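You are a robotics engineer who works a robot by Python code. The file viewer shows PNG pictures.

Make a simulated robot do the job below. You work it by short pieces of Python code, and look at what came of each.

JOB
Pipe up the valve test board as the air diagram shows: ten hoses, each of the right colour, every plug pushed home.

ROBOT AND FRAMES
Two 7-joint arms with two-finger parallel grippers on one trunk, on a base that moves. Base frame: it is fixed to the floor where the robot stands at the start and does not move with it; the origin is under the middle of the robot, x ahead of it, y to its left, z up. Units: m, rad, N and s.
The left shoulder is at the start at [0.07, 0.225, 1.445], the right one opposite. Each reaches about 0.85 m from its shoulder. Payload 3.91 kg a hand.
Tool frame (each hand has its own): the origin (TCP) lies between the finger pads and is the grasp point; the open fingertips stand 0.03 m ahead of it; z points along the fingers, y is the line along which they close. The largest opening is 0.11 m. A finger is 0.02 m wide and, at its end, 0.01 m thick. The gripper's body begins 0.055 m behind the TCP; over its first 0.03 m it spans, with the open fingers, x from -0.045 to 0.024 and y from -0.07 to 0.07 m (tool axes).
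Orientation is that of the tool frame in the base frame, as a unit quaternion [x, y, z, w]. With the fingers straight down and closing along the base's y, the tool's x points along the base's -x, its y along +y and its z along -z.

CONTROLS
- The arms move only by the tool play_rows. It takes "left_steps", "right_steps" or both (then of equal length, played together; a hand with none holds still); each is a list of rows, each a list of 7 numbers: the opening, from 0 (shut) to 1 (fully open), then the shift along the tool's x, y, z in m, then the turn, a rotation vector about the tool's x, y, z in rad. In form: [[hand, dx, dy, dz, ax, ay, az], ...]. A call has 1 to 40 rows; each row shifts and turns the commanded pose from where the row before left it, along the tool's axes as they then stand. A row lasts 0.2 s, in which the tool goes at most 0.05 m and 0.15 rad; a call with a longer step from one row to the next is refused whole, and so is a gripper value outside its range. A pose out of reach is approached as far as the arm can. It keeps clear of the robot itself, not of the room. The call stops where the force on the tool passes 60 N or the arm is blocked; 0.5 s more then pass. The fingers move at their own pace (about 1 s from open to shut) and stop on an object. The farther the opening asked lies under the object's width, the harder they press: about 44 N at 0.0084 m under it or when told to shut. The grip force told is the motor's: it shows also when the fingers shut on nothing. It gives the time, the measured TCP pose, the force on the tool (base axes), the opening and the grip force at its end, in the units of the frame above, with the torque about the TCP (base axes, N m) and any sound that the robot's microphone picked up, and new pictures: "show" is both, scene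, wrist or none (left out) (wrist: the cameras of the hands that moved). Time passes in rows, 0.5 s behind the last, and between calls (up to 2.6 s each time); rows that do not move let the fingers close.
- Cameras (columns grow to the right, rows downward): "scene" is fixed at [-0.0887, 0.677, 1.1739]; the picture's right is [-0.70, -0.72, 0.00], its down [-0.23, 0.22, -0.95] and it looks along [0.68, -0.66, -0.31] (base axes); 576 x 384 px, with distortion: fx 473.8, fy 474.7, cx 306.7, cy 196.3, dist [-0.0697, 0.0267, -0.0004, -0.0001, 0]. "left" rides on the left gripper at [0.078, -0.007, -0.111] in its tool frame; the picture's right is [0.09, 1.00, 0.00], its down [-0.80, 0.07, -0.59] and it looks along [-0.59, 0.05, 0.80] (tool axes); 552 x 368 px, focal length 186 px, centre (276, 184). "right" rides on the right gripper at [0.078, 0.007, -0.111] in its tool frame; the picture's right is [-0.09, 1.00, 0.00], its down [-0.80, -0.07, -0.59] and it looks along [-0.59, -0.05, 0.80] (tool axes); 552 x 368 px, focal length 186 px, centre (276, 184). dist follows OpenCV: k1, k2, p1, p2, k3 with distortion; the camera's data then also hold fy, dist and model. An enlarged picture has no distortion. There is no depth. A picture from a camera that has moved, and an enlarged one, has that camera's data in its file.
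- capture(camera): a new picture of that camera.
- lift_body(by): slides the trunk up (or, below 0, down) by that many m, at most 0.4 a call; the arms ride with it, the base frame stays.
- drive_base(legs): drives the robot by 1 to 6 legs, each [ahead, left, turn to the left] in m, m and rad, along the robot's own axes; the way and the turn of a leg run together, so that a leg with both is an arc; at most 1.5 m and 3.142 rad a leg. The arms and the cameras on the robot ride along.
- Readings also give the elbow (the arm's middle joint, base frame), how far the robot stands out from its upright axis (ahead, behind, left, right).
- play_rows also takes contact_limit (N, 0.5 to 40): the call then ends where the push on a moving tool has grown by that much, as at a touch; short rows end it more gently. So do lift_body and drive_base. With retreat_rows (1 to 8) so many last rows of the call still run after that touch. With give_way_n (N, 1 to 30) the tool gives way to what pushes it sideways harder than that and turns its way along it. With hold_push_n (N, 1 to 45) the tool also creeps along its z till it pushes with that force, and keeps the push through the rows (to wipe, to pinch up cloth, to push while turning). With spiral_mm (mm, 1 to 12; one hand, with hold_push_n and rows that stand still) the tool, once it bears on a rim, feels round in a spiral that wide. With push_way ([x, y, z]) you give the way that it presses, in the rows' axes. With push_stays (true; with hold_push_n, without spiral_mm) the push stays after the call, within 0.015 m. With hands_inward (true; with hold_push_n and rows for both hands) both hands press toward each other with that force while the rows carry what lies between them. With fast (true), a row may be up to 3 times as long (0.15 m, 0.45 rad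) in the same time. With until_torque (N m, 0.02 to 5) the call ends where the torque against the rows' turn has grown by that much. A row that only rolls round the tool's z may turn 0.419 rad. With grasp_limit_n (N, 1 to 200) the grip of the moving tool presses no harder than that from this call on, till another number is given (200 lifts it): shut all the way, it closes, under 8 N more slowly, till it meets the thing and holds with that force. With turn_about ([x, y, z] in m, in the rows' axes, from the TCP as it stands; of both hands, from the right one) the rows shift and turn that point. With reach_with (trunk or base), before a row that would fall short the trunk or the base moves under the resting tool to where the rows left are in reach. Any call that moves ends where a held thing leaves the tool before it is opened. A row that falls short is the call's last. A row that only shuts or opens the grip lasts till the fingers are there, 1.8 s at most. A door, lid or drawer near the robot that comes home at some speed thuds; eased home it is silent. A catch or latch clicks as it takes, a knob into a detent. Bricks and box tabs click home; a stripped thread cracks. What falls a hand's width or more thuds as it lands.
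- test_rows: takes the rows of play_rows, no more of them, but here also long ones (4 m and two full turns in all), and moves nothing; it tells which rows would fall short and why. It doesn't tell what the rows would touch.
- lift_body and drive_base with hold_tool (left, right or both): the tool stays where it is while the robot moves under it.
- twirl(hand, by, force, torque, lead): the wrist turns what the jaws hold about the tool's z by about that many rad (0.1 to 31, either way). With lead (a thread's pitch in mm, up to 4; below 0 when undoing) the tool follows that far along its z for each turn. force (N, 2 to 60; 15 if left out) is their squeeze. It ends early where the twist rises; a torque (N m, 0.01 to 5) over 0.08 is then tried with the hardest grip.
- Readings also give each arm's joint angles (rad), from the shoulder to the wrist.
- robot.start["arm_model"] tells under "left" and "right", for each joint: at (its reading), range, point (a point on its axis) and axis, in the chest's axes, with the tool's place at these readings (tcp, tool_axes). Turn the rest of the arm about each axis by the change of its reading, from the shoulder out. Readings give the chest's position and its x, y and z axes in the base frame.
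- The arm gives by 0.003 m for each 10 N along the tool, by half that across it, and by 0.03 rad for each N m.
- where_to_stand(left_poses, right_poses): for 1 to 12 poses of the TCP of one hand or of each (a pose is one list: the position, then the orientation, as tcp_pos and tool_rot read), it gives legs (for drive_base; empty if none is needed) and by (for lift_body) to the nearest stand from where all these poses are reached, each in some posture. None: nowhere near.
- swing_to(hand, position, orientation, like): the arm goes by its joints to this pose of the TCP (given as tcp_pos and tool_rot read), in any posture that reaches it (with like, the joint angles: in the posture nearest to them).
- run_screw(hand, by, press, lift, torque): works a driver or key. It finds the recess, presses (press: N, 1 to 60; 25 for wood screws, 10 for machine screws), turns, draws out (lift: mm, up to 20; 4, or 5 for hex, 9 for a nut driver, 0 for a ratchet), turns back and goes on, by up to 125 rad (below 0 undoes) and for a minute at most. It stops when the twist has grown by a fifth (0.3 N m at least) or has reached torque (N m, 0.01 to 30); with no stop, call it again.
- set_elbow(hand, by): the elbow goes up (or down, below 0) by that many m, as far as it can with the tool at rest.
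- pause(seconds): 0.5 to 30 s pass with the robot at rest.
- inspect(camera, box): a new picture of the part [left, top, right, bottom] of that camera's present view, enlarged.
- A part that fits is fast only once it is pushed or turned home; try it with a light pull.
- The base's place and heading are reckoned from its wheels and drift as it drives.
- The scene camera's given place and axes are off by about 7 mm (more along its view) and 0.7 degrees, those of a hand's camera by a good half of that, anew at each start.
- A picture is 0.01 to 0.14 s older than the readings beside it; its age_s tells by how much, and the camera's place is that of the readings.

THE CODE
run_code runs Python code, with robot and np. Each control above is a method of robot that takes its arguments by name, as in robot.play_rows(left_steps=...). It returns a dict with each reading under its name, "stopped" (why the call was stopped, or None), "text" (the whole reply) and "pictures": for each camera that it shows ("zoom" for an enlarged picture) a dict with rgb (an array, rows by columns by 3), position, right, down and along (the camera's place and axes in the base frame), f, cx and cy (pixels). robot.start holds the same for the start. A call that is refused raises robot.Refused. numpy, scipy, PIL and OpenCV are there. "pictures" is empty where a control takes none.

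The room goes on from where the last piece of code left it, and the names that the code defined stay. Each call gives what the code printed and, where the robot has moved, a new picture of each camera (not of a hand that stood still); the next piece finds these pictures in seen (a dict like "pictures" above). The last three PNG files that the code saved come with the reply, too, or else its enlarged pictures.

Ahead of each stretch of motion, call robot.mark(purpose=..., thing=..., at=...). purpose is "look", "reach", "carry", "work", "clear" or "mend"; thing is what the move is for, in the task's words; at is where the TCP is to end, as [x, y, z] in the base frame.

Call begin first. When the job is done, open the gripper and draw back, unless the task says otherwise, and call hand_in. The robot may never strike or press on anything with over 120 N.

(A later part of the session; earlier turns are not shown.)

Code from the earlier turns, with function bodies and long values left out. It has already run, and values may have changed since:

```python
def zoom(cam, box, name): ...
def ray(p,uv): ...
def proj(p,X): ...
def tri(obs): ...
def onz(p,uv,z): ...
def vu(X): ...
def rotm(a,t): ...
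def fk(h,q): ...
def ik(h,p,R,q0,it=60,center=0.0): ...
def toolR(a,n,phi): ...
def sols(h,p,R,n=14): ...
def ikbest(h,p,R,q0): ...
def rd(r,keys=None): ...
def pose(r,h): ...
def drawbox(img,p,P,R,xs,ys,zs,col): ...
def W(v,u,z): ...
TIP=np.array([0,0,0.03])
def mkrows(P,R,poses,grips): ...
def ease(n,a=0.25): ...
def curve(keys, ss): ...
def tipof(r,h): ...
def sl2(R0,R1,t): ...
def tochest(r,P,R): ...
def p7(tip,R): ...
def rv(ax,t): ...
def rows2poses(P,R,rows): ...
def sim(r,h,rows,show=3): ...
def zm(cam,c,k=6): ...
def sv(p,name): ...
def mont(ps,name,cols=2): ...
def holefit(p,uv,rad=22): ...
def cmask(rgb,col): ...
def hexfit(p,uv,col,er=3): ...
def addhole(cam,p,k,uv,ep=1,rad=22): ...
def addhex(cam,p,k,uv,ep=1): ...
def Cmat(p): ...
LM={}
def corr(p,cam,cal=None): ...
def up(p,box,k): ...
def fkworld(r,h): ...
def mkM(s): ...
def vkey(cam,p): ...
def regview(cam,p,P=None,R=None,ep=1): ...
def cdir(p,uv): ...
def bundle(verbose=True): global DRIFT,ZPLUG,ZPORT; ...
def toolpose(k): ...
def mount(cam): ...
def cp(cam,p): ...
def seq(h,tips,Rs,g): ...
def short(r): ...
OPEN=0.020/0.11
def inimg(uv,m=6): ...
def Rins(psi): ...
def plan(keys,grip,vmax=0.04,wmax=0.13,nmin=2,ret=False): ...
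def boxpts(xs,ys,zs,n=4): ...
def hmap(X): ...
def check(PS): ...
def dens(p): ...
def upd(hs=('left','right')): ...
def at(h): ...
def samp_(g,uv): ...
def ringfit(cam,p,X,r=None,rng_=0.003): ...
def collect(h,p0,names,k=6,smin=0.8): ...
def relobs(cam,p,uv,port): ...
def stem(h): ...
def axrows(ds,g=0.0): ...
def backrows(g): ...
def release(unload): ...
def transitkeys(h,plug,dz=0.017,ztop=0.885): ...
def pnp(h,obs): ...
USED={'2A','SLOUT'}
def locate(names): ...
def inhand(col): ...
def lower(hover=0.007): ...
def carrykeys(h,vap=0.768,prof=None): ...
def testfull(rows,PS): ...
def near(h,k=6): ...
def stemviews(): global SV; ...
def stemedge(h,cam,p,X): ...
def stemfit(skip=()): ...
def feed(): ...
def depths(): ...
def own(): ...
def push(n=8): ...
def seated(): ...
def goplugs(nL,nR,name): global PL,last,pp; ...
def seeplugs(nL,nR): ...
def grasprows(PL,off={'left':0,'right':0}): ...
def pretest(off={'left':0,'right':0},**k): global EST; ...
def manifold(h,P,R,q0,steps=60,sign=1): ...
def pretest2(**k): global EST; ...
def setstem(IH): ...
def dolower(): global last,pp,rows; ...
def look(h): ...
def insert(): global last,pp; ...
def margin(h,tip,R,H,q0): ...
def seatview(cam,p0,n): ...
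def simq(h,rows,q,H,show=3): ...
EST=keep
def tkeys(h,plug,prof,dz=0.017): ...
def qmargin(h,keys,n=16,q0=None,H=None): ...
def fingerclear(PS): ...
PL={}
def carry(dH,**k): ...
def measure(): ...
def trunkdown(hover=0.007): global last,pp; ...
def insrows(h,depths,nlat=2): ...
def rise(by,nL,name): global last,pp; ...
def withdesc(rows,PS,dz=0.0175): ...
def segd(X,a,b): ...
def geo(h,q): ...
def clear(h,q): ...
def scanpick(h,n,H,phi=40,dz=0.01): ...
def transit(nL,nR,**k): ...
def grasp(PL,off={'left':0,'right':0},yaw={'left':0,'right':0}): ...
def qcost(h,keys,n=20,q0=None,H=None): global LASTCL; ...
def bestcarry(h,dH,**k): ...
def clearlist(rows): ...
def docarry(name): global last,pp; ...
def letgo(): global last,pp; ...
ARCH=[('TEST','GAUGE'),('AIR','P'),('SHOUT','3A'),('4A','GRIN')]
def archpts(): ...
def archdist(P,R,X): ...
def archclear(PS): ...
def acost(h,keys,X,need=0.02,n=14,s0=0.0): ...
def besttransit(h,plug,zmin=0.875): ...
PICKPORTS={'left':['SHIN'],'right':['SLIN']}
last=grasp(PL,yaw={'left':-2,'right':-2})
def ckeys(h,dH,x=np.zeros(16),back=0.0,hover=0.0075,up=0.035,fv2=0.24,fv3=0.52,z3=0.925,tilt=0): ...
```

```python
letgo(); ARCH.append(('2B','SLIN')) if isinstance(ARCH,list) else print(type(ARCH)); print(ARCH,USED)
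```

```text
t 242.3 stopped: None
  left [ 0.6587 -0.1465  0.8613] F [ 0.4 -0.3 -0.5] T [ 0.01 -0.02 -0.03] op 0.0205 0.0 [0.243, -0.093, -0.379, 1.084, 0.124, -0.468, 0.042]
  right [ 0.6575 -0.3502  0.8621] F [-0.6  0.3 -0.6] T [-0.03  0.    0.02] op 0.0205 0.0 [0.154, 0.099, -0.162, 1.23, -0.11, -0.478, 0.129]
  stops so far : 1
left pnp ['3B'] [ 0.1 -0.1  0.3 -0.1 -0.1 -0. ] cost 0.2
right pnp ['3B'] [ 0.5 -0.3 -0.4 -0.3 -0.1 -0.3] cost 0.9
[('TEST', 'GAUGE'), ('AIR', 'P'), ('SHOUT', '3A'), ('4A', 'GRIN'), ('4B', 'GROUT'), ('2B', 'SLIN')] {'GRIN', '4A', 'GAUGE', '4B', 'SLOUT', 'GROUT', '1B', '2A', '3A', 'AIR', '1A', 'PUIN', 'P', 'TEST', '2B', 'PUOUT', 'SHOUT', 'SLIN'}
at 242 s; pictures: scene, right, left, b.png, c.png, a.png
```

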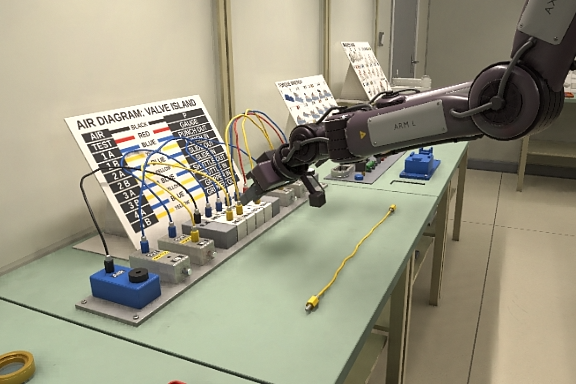

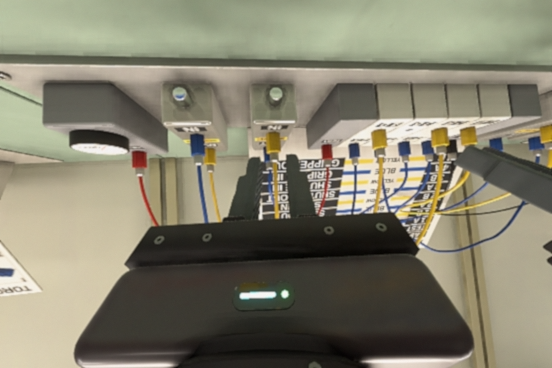

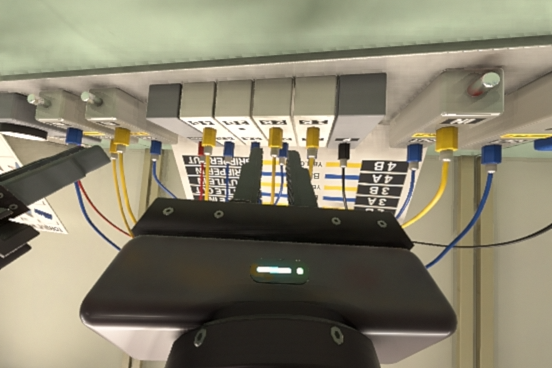

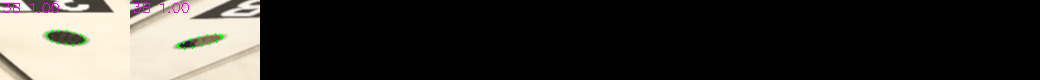

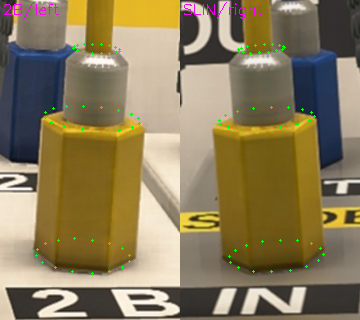

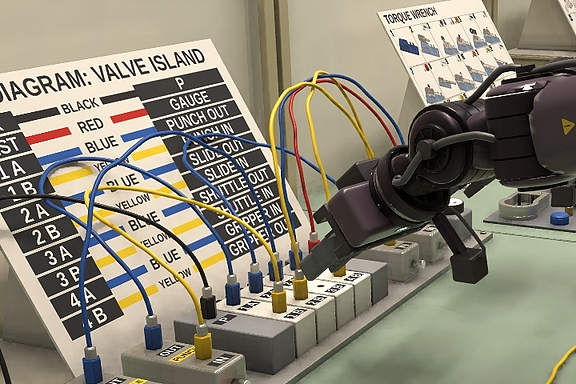

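```python
print(vu(LM['y3L']),vu(LM['y3R']),vu(LM['SHIN']),vu(LM['3B']),last['chest position'])
```

```text
[0.4274 0.0571 0.7878] [ 0.4185 -0.423   0.7877] [0.6823 0.0782 0.826 ] [ 0.6823 -0.1908  0.826 ] [0.0757, -0.1567, 1.3903]
at 242 s; pictures: none, as the robot has not moved
```

```python
print(PICKPORTS)
rows,PS,ok=transit('y3L','y3R',zmin=0.885);clearlist(rows);archclear(PS)
```

```text
{'left': ['SHIN'], 'right': ['SLIN']}
left cost 0.70->0.27 margin 0.28 [0.078 0.196] [ 0.32  0.34 -0.95  1.26 -0.13 -1.71 -0.65] [-0.8 -0.4 -0.4 -0.3  0.1 -0.1 -0.  -0.8  0.2  0.1  0.9  0.5  0.1 -0.4]
right cost 2.34->0.32 margin 0.29 [0.077 0.261] [ 0.28  0.39 -0.92  1.32 -0.17 -1.7  -0.63] [-0.7 -0.  -0.2 -0.9  0.2  0.6  0.3 -0.5 -0.6 -1.4 -0.2 -0.4 -0.8 -0.3]
24
left body clear mm [86, 92, 101, 111, 124, 136, 147, 150, 152, 153, 152, 148, 142, 130, 119, 109, 100, 91, 82, 74, 69, 66, 64, 63]
right body clear mm [85, 90, 97, 106, 116, 126, 133, 133, 133, 136, 138, 137, 132, 123, 114, 105, 98, 89, 81, 74, 69, 66, 64, 62]
hands apart mm [105, 106, 108, 110, 115, 121, 127, 124, 119, 115, 113, 112, 111, 110, 106, 98, 86, 79, 71, 61, 57, 57, 57, 57]
left finger clear mm [30, 33, 50, 57, 86, 89, 91, 92, 92, 91, 87, 81, 73, 63, 53, 45, 39, 34, 30, 26, 23, 19, 17, 16]
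right finger clear mm [30, 34, 50, 81, 84, 86, 87, 88, 87, 87, 83, 78, 71, 62, 53, 45, 39, 34, 30, 26, 22, 19, 17, 16]
every row is in reach
left cam [144, 141, 138, 133, 127, 121, 115, 109, 103, 97, 91, 88, 85, 83, 82, 81, 80, 79, 78, 77, 77, 78, 78, 78] elbow min 190
right cam [144, 142, 139, 136, 131, 127, 122, 118, 114, 108, 101, 96, 91, 87, 83, 80, 78, 77, 77, 77, 77, 78, 78, 78] elbow min 253
left arch clear mm [20, 26, 33, 44, 57, 73, 90, 107, 125, 144, 161, 173, 187, 197, 204, 210, 211, 211, 209, 207, 206, 206, 205, 205]
right arch clear mm [21, 26, 34, 44, 57, 72, 87, 99, 112, 125, 140, 156, 170, 178, 186, 190, 193, 197, 201, 203, 203, 203, 203, 203]
at 242 s; pictures: scene
```

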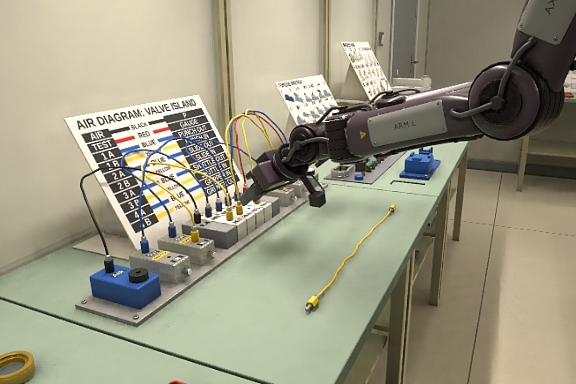

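```python
clearlist(withdesc(rows,PS))
```

```text
left cam [144, 141, 138, 133, 127, 121, 115, 109, 103, 97, 91, 88, 85, 83, 82, 81, 80, 79, 78, 77, 77, 78, 78, 78, 79, 80] elbow min 190
right cam [144, 142, 139, 136, 131, 127, 122, 118, 114, 108, 101, 96, 91, 87, 83, 80, 78, 77, 77, 77, 77, 78, 78, 78, 79, 80] elbow min 253
at 242 s; pictures: none, as the robot has not moved
```

```python
PICKPORTS={'left':['SHIN'],'right':['3B']}
goplugs('y3L','y3R','last yellow')
```

```text
t 248.2 stopped: None
  left [0.4278 0.0574 0.8045] F [ 0.1 -0.2 -0.3] T [ 0.   -0.02  0.  ] op 0.0205 0.1 [0.314, 0.34, -0.935, 1.26, -0.168, -1.703, -0.62]
  right [ 0.4181 -0.4221  0.8054] F [-0.6  0.8 -0.6] T [ 0.01 -0.02 -0.02] op 0.0205 0.0 [0.283, 0.389, -0.922, 1.312, -0.182, -1.705, -0.616]
  stops so far : 1
left y3L plug [0.4263 0.0575 0.7878] vs map [-1.2  0.4  0. ] from tip [ -1.5  -0.5 -16.5]
right y3R plug [ 0.4171 -0.4224  0.7878] vs map [-1.4  0.6  0.1] from tip [ -0.8  -0.  -17.6]
at 248 s; pictures: scene, right, left, a.png
```

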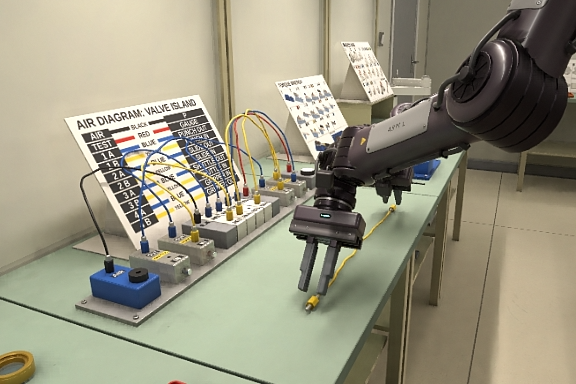

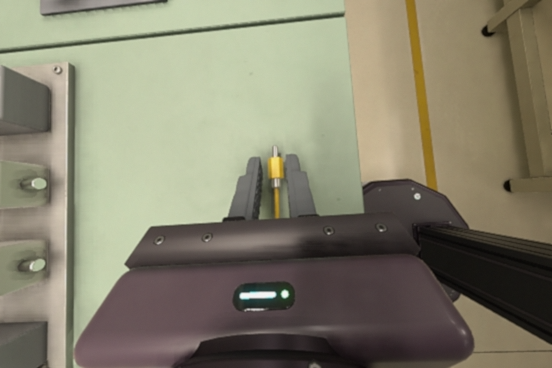

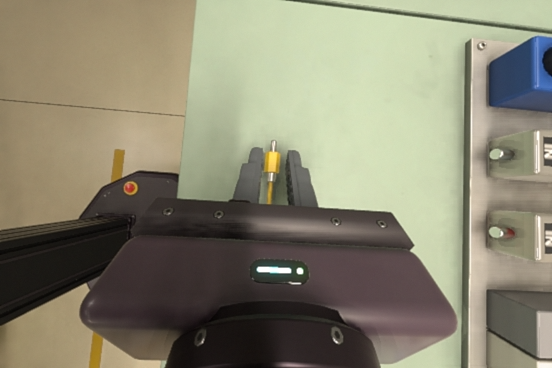

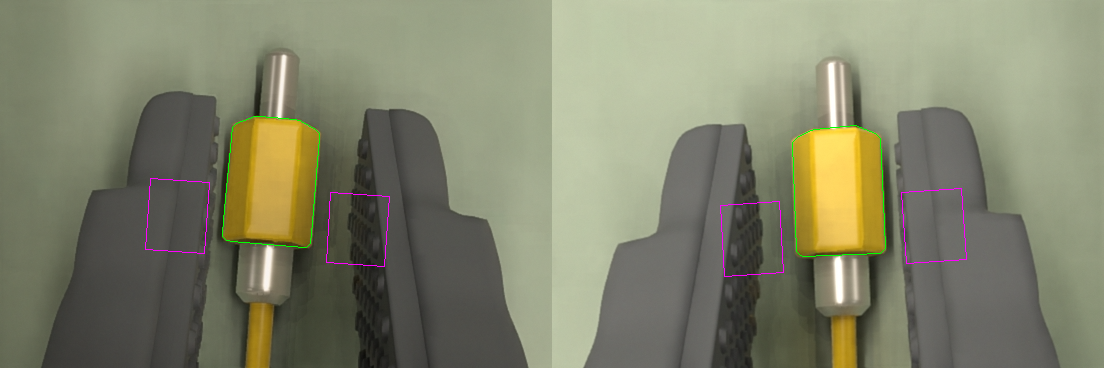

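```python
last=grasp(PL);short(last);pp=upd();IH=inhand('y')
```

```text
t 249.9 stopped: None
  left [0.4261 0.058  0.7885] F [ 0.1 -0.  -0.8] T [-0.02 -0.01 -0.01] op 0.0132 44.1 [0.337, 0.314, -0.977, 1.176, -0.155, -1.663, -0.599]
  right [ 0.4186 -0.4233  0.787 ] F [ 0.7 -0.9 -0.6] T [ 0.    0.   -0.01] op 0.0134 44.6 [0.3, 0.367, -0.953, 1.234, -0.173, -1.655, -0.6]
  stops so far : 1
left hex centre in hand a,y [0.72 0.01] n by height -0.72
right hex centre in hand a,y [0.75 0.01] n by height 0.72
at 250 s; pictures: scene, right, left, a.png
```

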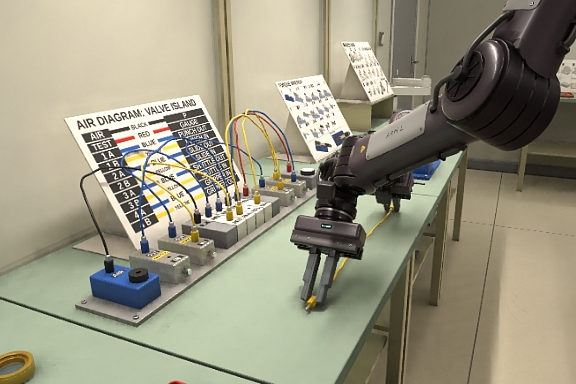

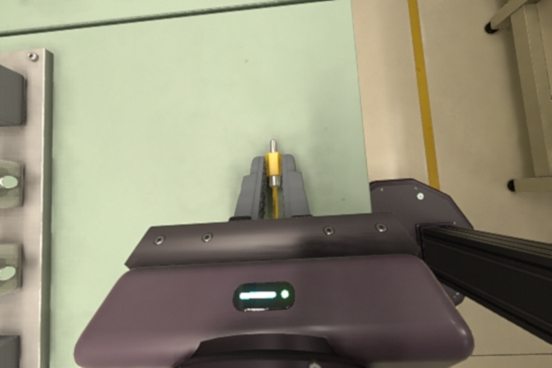

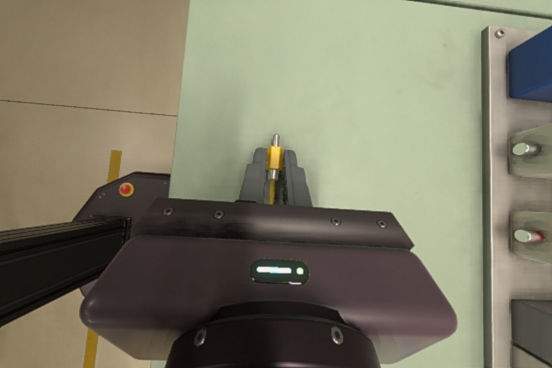

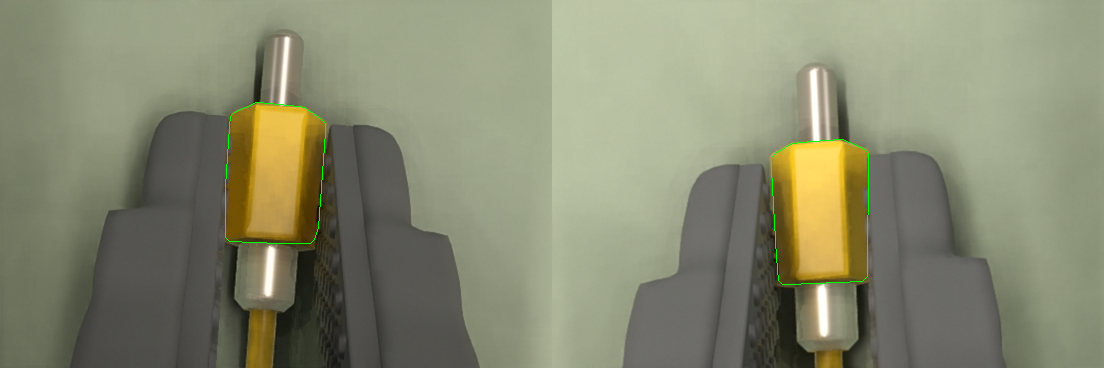

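```python
PORT={'left':'SHIN','right':'3B'};PSI={'left':10,'right':-6};dH=0.0
rows,PS,ok=carry(0.0,z3=0.91);clearlist(rows);archclear(PS);fingerclear(PS)
for h in PS: print(h,[tuple((vu(P+R@TIP)).round(3)) for P,R in PS[h][::3]])
```

```text
left cost 2.23->0.57 margin 0.20 [0.078 0.172] [ 0.29 -0.09  0.38  1.06 -0.3  -0.52 -0.34] [ 0.4 -0.1  0.4  0.2  1.1 -0.5  0.1  1.   0.8  0.7 -0.2 -0.  -0.   0.3  0.2 -0.2]
right cost 0.45->0.44 margin 0.25 [0.077 0.171] [ 0.38 -0.15 -0.48  0.86  0.29 -0.43  0.18] [ 0.2  0.1  0.2 -0.   0.1 -0.5 -0.1  0.   0.2  0.1  0.2 -0.1  0.1 -0.1  0.4 -0.3]
27
left body clear mm [48, 53, 61, 70, 82, 97, 116, 132, 147, 160, 170, 171, 171, 170, 169, 168, 156, 143, 136, 124, 109, 96, 89, 84, 81, 78, 77]
right body clear mm [47, 52, 60, 69, 81, 96, 115, 132, 148, 162, 173, 173, 173, 172, 171, 168, 155, 142, 134, 123, 109, 96, 89, 84, 81, 78, 77]
hands apart mm [56, 58, 61, 64, 68, 79, 94, 110, 124, 138, 152, 167, 184, 199, 212, 213, 205, 198, 189, 180, 172, 168, 166, 164, 164, 164, 164]
span [479, 478, 476, 473, 468, 461, 451, 440, 427, 414, 400, 388, 375, 362, 349, 336, 323, 310, 299, 288, 279, 274, 271, 269, 269, 268, 268]
every row is in reach
left cam [78, 78, 78, 77, 77, 78, 79, 81, 83, 87, 91, 96, 102, 107, 113, 118, 123, 128, 130, 132, 136, 139, 141, 142, 143, 144, 144] elbow min 172
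right cam [80, 79, 79, 78, 77, 77, 77, 77, 78, 79, 81, 85, 91, 97, 103, 111, 119, 128, 131, 134, 138, 142, 144, 146, 147, 148, 148] elbow min 171
left arch clear mm [206, 205, 204, 203, 203, 209, 220, 227, 221, 218, 216, 214, 209, 202, 194, 186, 177, 166, 150, 126, 100, 79, 66, 57, 50, 46, 44]
right arch clear mm [203, 202, 201, 199, 196, 193, 188, 183, 178, 174, 171, 169, 166, 160, 155, 149, 136, 122, 104, 78, 50, 29, 18, 13, 12, 12, 12]
left finger clear mm [2, 6, 12, 20, 29, 40, 54, 68, 82, 95, 104, 107, 109, 111, 113, 115, 117, 118, 116, 107, 95, 56, 34, 29, 26, 23, 22]
right finger clear mm [1, 5, 11, 18, 28, 39, 53, 67, 82, 95, 104, 107, 110, 112, 114, 116, 118, 119, 117, 108, 96, 56, 34, 29, 26, 23, 22]
left [(np.float64(0.427), np.float64(0.057), np.float64(0.791)), (np.float64(0.431), np.float64(0.058), np.float64(0.809)), (np.float64(0.445), np.float64(0.06), np.float64(0.845)), (np.float64(0.473), np.float64(0.064), np.float64(0.887)), (np.float64(0.503), np.float64(0.068), np.float64(0.903)), (np.float64(0.532), np.float64(0.072), np.float64(0.908)), (np.float64(0.575), np.float64(0.075), np.float64(0.908)), (np.float64(0.647), np.float64(0.078), np.float64(0.875)), (np.float64(0.676), np.float64(0.078), np.float64(0.86))]
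right [(np.float64(0.419), np.float64(-0.422), np.float64(0.789)), (np.float64(0.422), np.float64(-0.415), np.float64(0.808)), (np.float64(0.435), np.float64(-0.392), np.float64(0.844)), (np.float64(0.464), np.float64(-0.35), np.float64(0.886)), (np.float64(0.495), np.float64(-0.308), np.float64(0.902)), (np.float64(0.527), np.float64(-0.264), np.float64(0.908)), (np.float64(0.57), np.float64(-0.224), np.float64(0.908)), (np.float64(0.645), np.float64(-0.197), np.float64(0.875)), (np.float64(0.676), np.float64(-0.191), np.float64(0.86))]
at 250 s; pictures: scene
```

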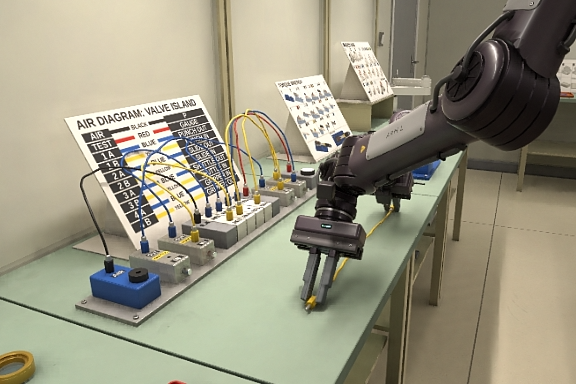

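```python
docarry('last yellow');a_=zm('scene',(200,170),1.9);measure();sv(a_,'c.png')
```

```text
t 256.5 stopped: None
  left [0.6812 0.0774 0.8542] F [ 0.  -0.5 -0.7] T [ 0.    0.   -0.01] op 0.0132 44.0 [0.276, -0.052, 0.332, 1.061, -0.314, -0.504, -0.271]
  right [ 0.6819 -0.1901  0.8579] F [-0.5  0.1 -0.1] T [-0.01 -0.02  0.  ] op 0.0134 44.4 [0.382, -0.119, -0.538, 0.885, 0.291, -0.447, 0.237]
  stops so far : 1
left pnp ['SHIN', '3B'] [-0.6 -0.  -0.1 -0.6 -0.1 -0.4] cost 0.9
right pnp ['3B'] [ 0.  -1.  -1.3 -0.2  0.1 -0.1] cost 3.0
left stem-hole [ 0.1 -0.9  5.5]
right stem-hole [-0.6 -0.2  8.5]
  left left off -0.40 sc 0.77 ring 0.89 [-1.   -0.04] True
  left right off -0.13 sc 0.85 ring 0.75 [-0.35 -0.94] True
  left scene off -0.23 sc 0.62 ring 0.88 [-0.79  0.62] True
left in hand a,y,n [22.62  0.35 -1.49] resid [ 0.7  0.   0.4 -0.2 -0.3]
  right right off -0.23 sc 0.91 ring 0.84 [-1.    0.05] True
  right left off -0.75 sc 0.84 ring 0.89 [-0.4   0.92] True
  right scene off -0.65 sc 0.99 ring 0.95 [-0.42  0.91] True
right in hand a,y,n [22.65  0.18 -0.76] resid [ 0.4 -0.7  0.1  0.4 -0.4]
left stem-hole [ 0.1 -0.6  5.5]
right stem-hole [0.  0.1 8.5]
at 257 s; pictures: scene, right, left, b.png, a.png, c.png
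```

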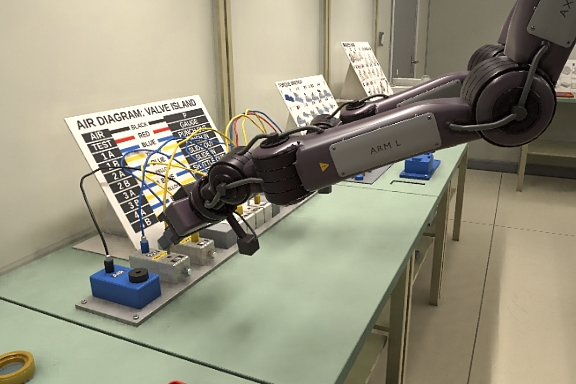

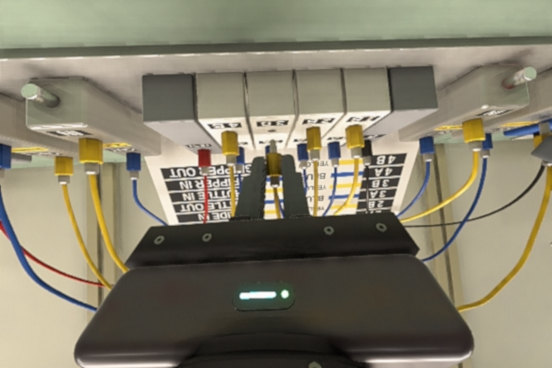

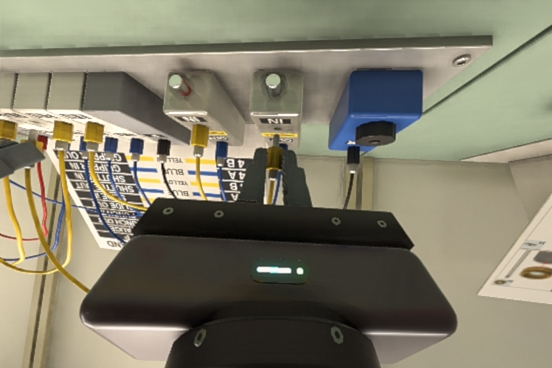

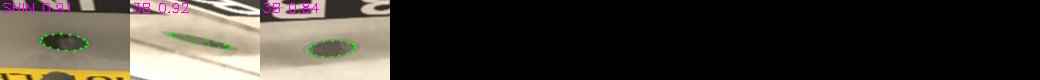

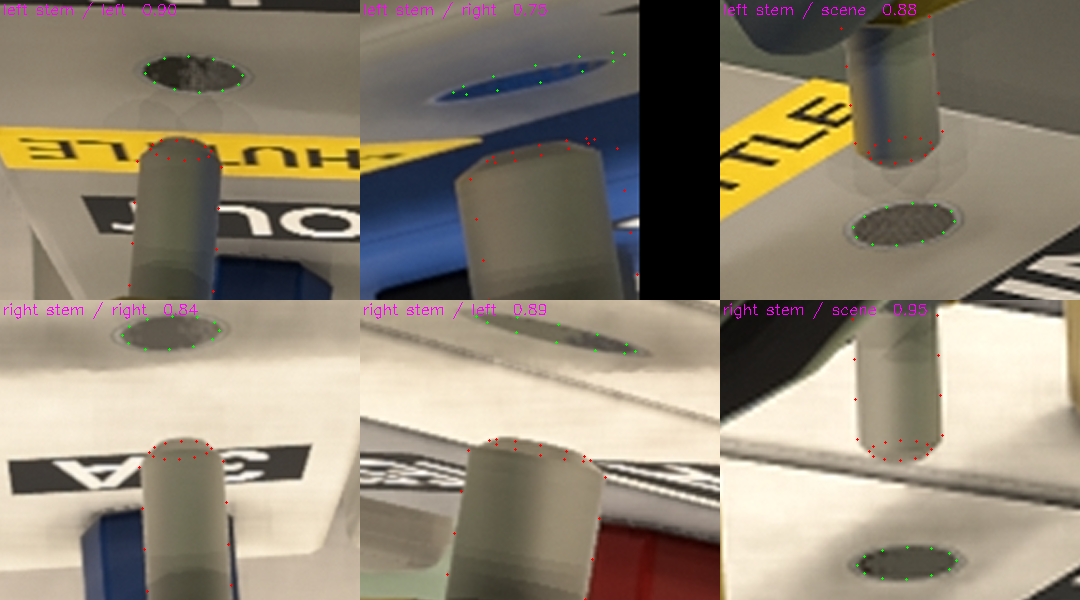

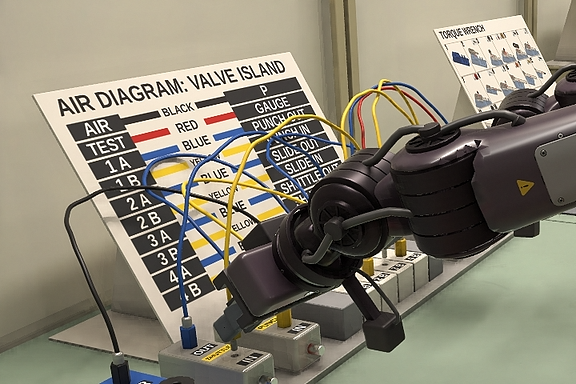

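```python
insert()
```

```text
t 258.3 stopped: None
  left [0.6827 0.0792 0.8454] F [-0.4  0.1  2.9] T [-0.02 -0.01 -0.03] op 0.0132 44.4 [0.286, -0.047, 0.33, 1.011, -0.302, -0.457, -0.281]
  right [ 0.6816 -0.1903  0.8453] F [-1.7  0.   2.8] T [-0.01 -0.01 -0.02] op 0.0134 44.1 [0.407, -0.133, -0.532, 0.808, 0.284, -0.398, 0.251]
  stops so far : 1
stem-hole {'left': array([ 1.1,  0.3, -2.8]), 'right': array([ 0.8,  0.9, -2.8])}
t 260.0 stopped: None
  left [0.6816 0.079  0.8356] F [-4.6  0.8 15.8] T [-0.07 -0.19 -0.01] op 0.0132 44.2 [0.319, -0.031, 0.326, 0.918, -0.293, -0.389, -0.298]
  right [ 0.6821 -0.1907  0.8367] F [-3.8 -2.1 16.8] T [-0.05 -0.29 -0.04] op 0.0134 43.9 [0.452, -0.161, -0.529, 0.682, 0.286, -0.323, 0.269]
  heard : snap, snap
  stops so far : 1
stem-hole {'left': array([  2. ,   0.1, -12.6]), 'right': array([  0.9,   1.5, -12.5])}
at 260 s; pictures: scene, right, left, a.png
```

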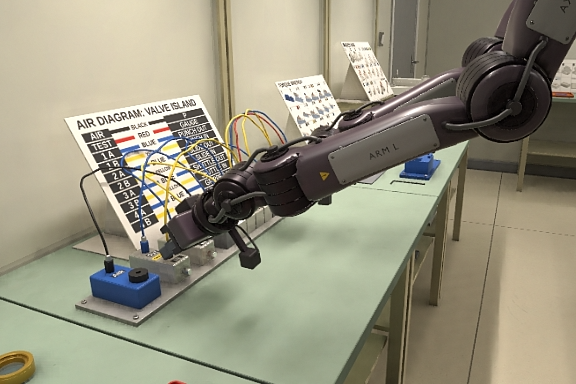

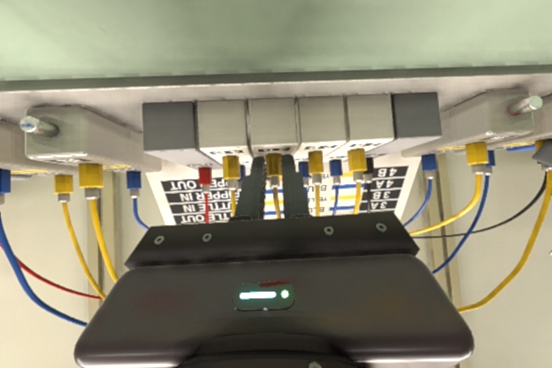

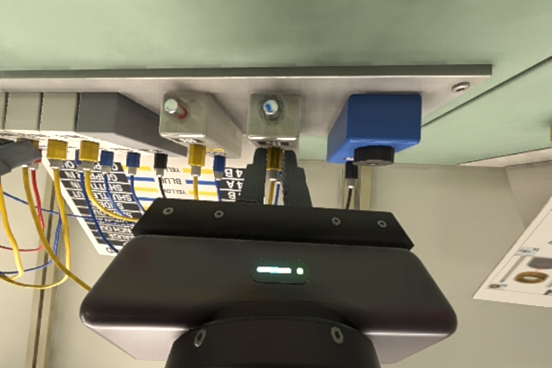

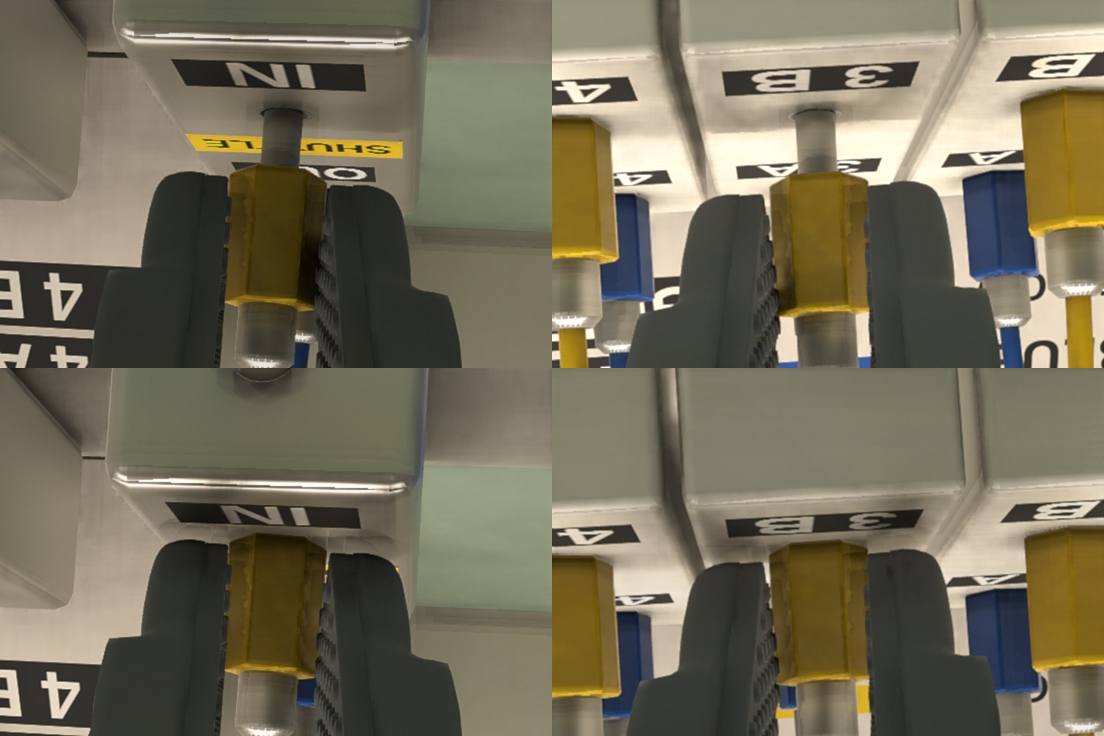

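```python
un={h:[-(0.0122 if last[h+'_wrist_force'][2]>13 else 0.009)/3]*3 for h in PSI}
last=release(un);short(last);pp=upd();USED.update(PORT.values())
mont([seatview(h,pp[h],PORT[h]) for h in PSI],'c.png');sv(zm('scene',(200,190),1.9),'a.png')
```

```text
t 262.4 stopped: None
  left [0.6581 0.0829 0.8611] F [-0.5  0.2 -0.1] T [-0.01  0.04  0.  ] op 0.0204 0.1 [0.183, -0.066, 0.335, 1.196, -0.335, -0.538, -0.246]
  right [ 0.6593 -0.1935  0.8615] F [ 0.8 -0.2 -0.7] T [-0.01 -0.01  0.01] op 0.0206 0.1 [0.291, -0.086, -0.552, 1.031, 0.323, -0.496, 0.201]
  stops so far : 1
at 262 s; pictures: scene, right, left, c.png, a.png
```

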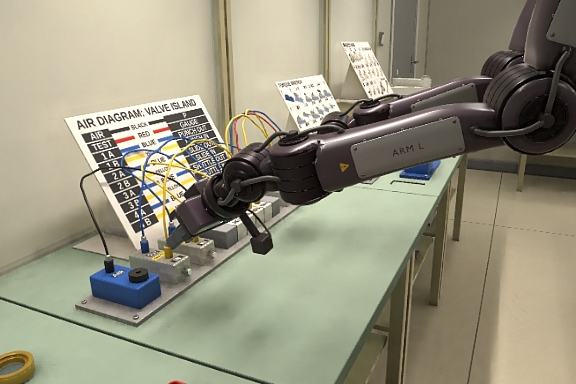

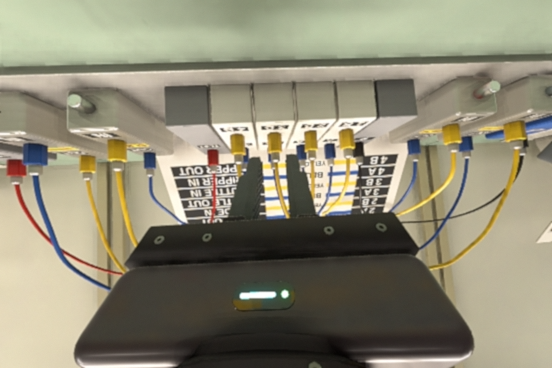

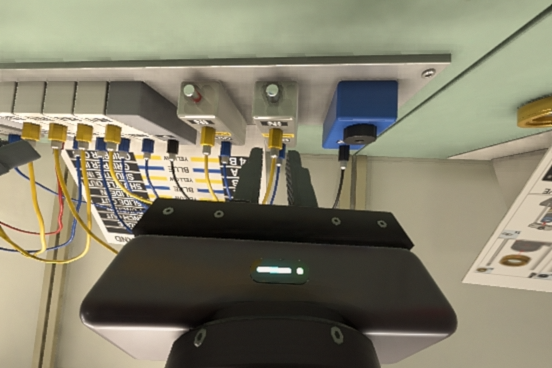

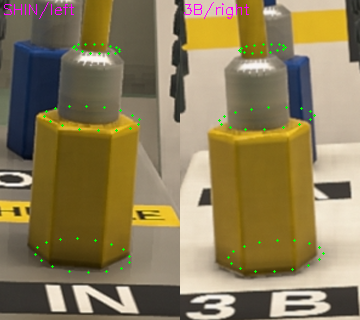

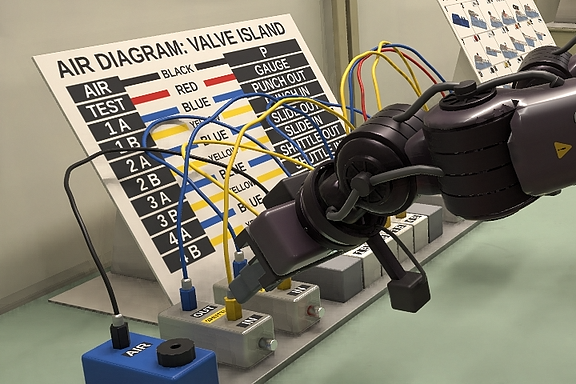

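```python
L=['AIR','SHOUT','SHIN','PUOUT','PUIN','P','1A','1B','2A','2B','3A','3B']
Rr=['PUOUT','P','1A','1B','2B','3B','4B','4A','TEST','SLOUT','SLIN','GROUT','GRIN','GAUGE']
def safe(c,n):
    try: return seatview(c,pp[c],n)
    except Exception as e: print(n,e);return np.zeros((320,180,3),np.uint8)
mont([safe('left',n) for n in L],'a.png',6);mont([safe('right',n) for n in Rr],'b.png',7)
```

```text
at 262 s; pictures: a.png, b.png
```

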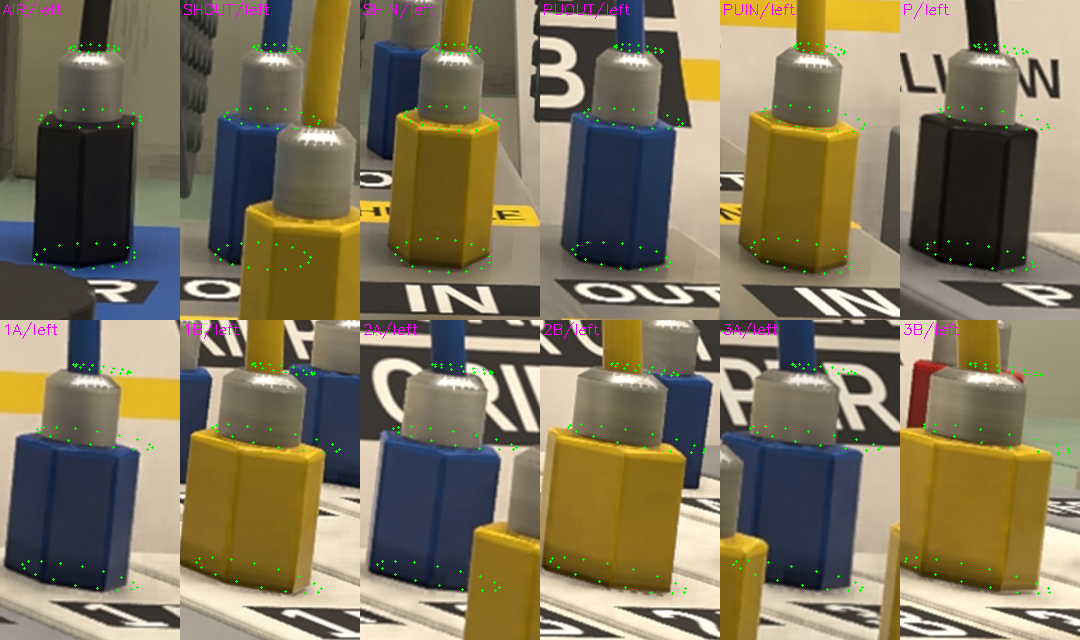

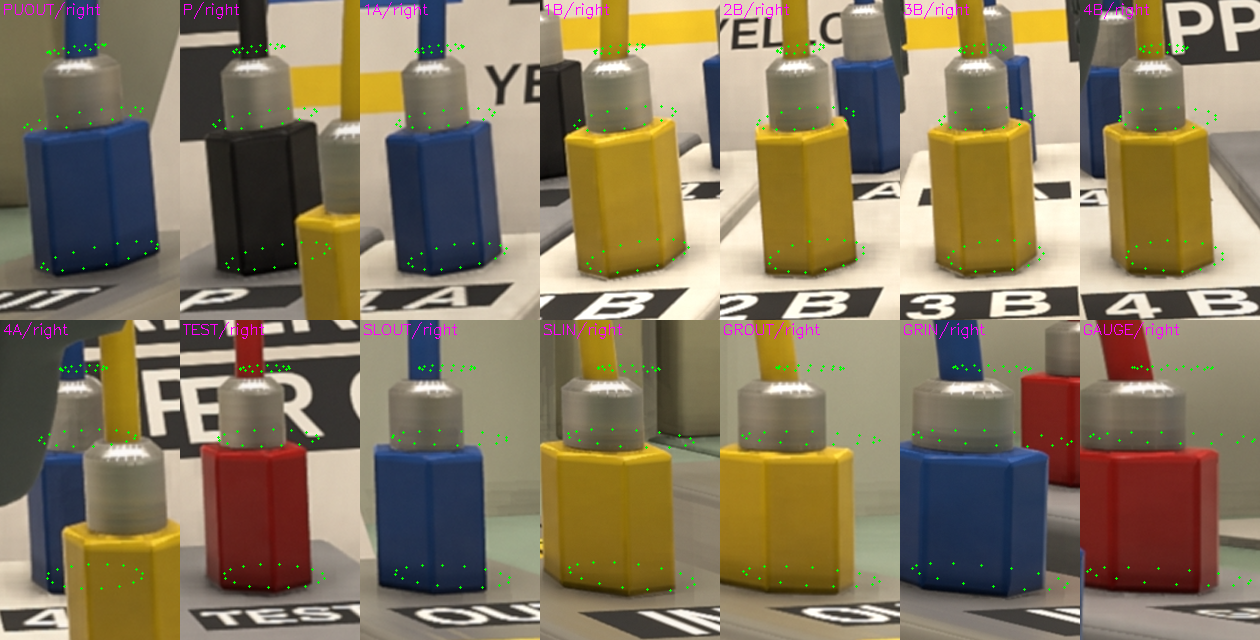

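```python
ks={}
for h,du in(('left',0.02),('right',-0.06)):
    a=at(h);R=EST[h][1]
    ks[h]=[(0.45,W(a[0]-0.06,a[1]+0.25*du,a[2]+0.05),R),(1,W(a[0]-0.135,a[1]+du,a[2]+0.11),R)]
rows,PS=plan(ks,{'left':OPEN,'right':OPEN},wmax=0.145,vmax=0.04,ret=True)
n=len(rows['left_steps'])
for k in rows:
    for i,r in enumerate(rows[k]): r[0]=float(OPEN if i<3 else 1.0)
print(n,robot.test_rows(**rows)['text']);check(PS);clearlist(rows);archclear(PS)
print(np.round(rows['left_steps'],3))
```

```text
6 every row is in reach
left body clear mm [93, 115, 138, 161, 182, 193]
right body clear mm [93, 115, 138, 161, 182, 193]
hands apart mm [172, 180, 194, 213, 237, 250]
left cam [140, 135, 131, 128, 125, 124] elbow min 172
right cam [142, 137, 132, 128, 125, 124] elbow min 195
left arch clear mm [81, 108, 137, 161, 187, 200]
right arch clear mm [28, 54, 82, 112, 142, 154]
[[ 0.182 -0.    -0.002 -0.016 -0.    -0.     0.   ]
 [ 0.182  0.    -0.003 -0.035  0.     0.     0.   ]
 [ 0.182  0.    -0.001 -0.036  0.     0.     0.   ]
 [ 1.     0.001 -0.    -0.036  0.     0.     0.   ]
 [ 1.     0.001  0.001 -0.035  0.     0.     0.   ]
 [ 1.     0.001  0.001 -0.017  0.     0.     0.   ]]
at 262 s; pictures: scene
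```

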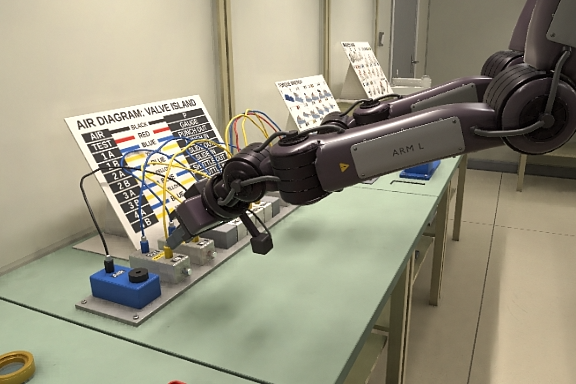

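```python
robot.mark(purpose='clear',thing='hands clear of the piped-up valve test board',at=PS['left'][-1][0].tolist())
last=robot.play_rows(**rows);short(last);pp=upd()
sv(zm('scene',(195,205),2.0),'a.png')
mont([np.ascontiguousarray(zm('left',(240,135),2.2)['rgb'][::-1,::-1]),np.ascontiguousarray(zm('right',(240,135),2.0)['rgb'][::-1,::-1])],'b.png',1)
```

```text
t 265.3 stopped: None
  left [0.5236 0.1033 0.9702] F [-0.2  0.1  0.6] T [-0.02 -0.02 -0.03] op 0.1096 0.1 [-0.23, -0.148, 0.45, 1.946, -0.677, -0.798, 0.047]
  right [ 0.5209 -0.2535  0.9716] F [-0.8  0.4  0.6] T [ 0.03 -0.01  0.  ] op 0.1098 0.0 [-0.154, 0.206, -0.606, 1.918, 0.517, -0.829, 0.019]
  stops so far : 1
at 265 s; pictures: scene, right, left, a.png, b.png
```

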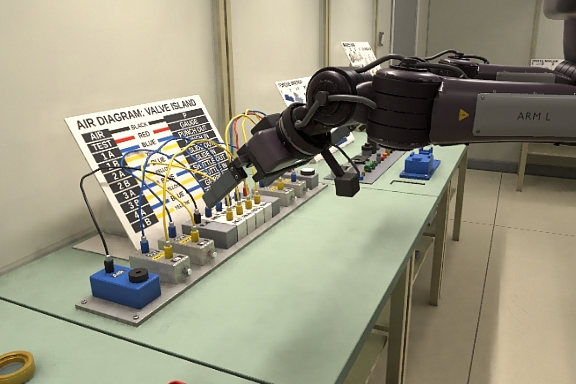

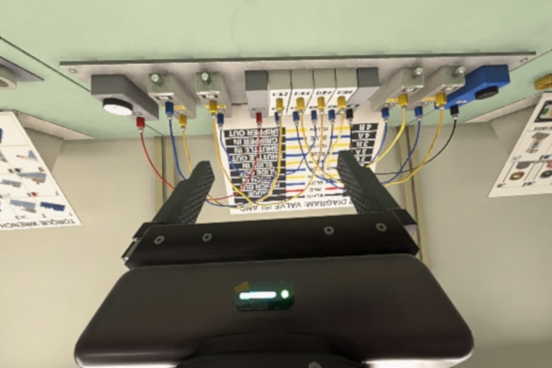

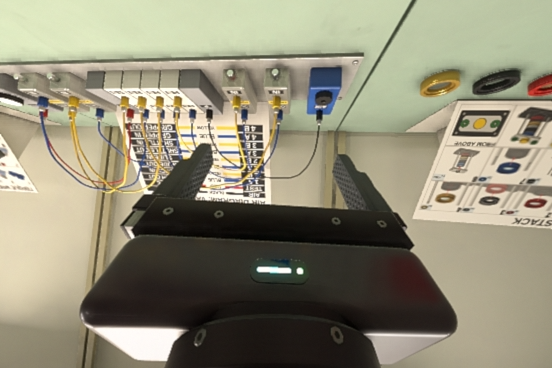

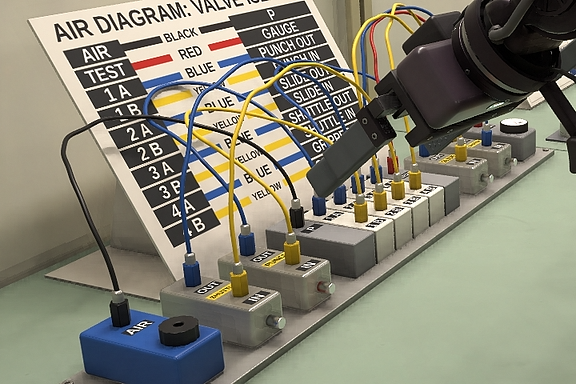

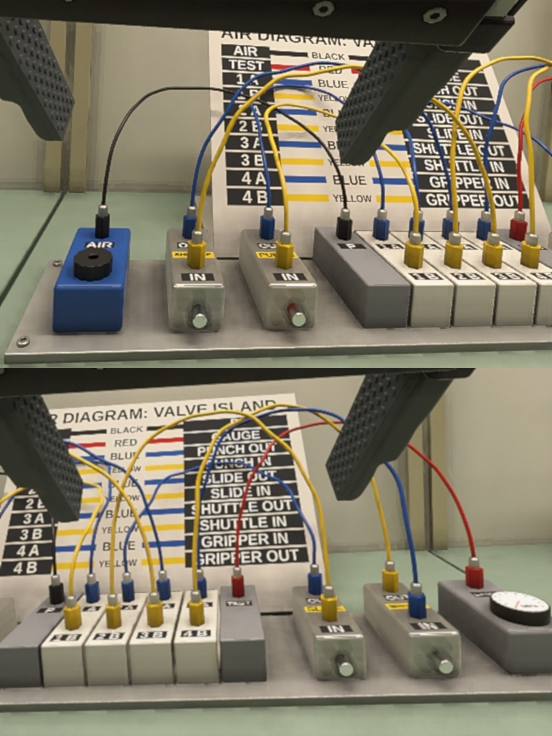

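```python
sc=robot.capture(camera='scene')['pictures']['scene']
ims=[seatview('scene',sc,n) for n in('AIR','SHOUT','SHIN','PUOUT','PUIN','P')]+[seatview('right',pp['right'],n) for n in('4A','3A','2A','SLOUT','GROUT','GRIN')]
mont(ims,'a.png',6)
```

```text
at 265 s; pictures: a.png
```

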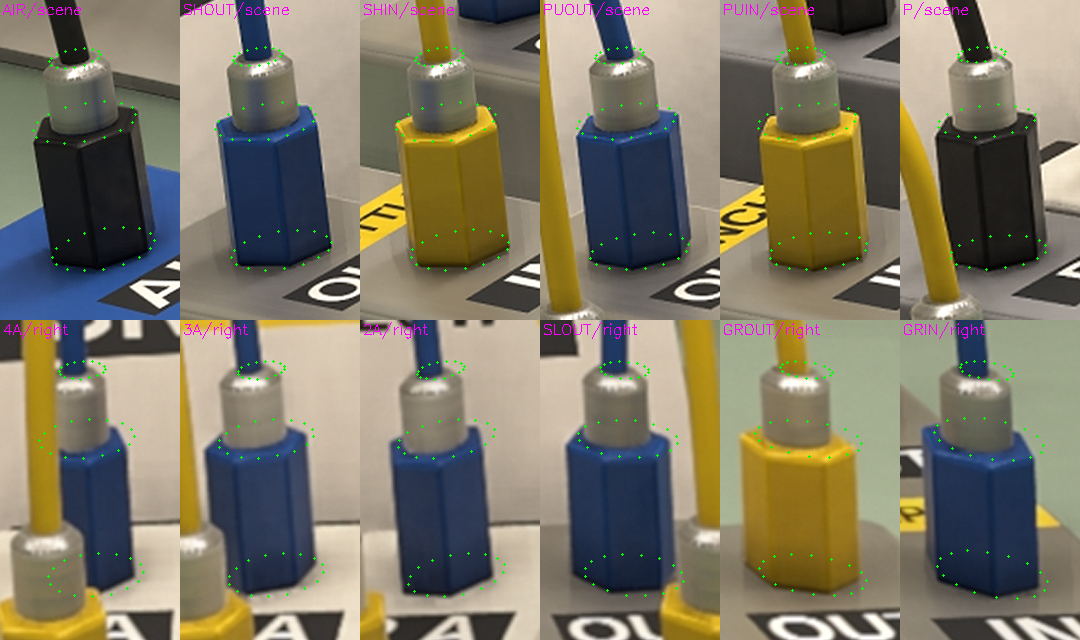

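Request:
hand_in()

```text
Handed in.
```

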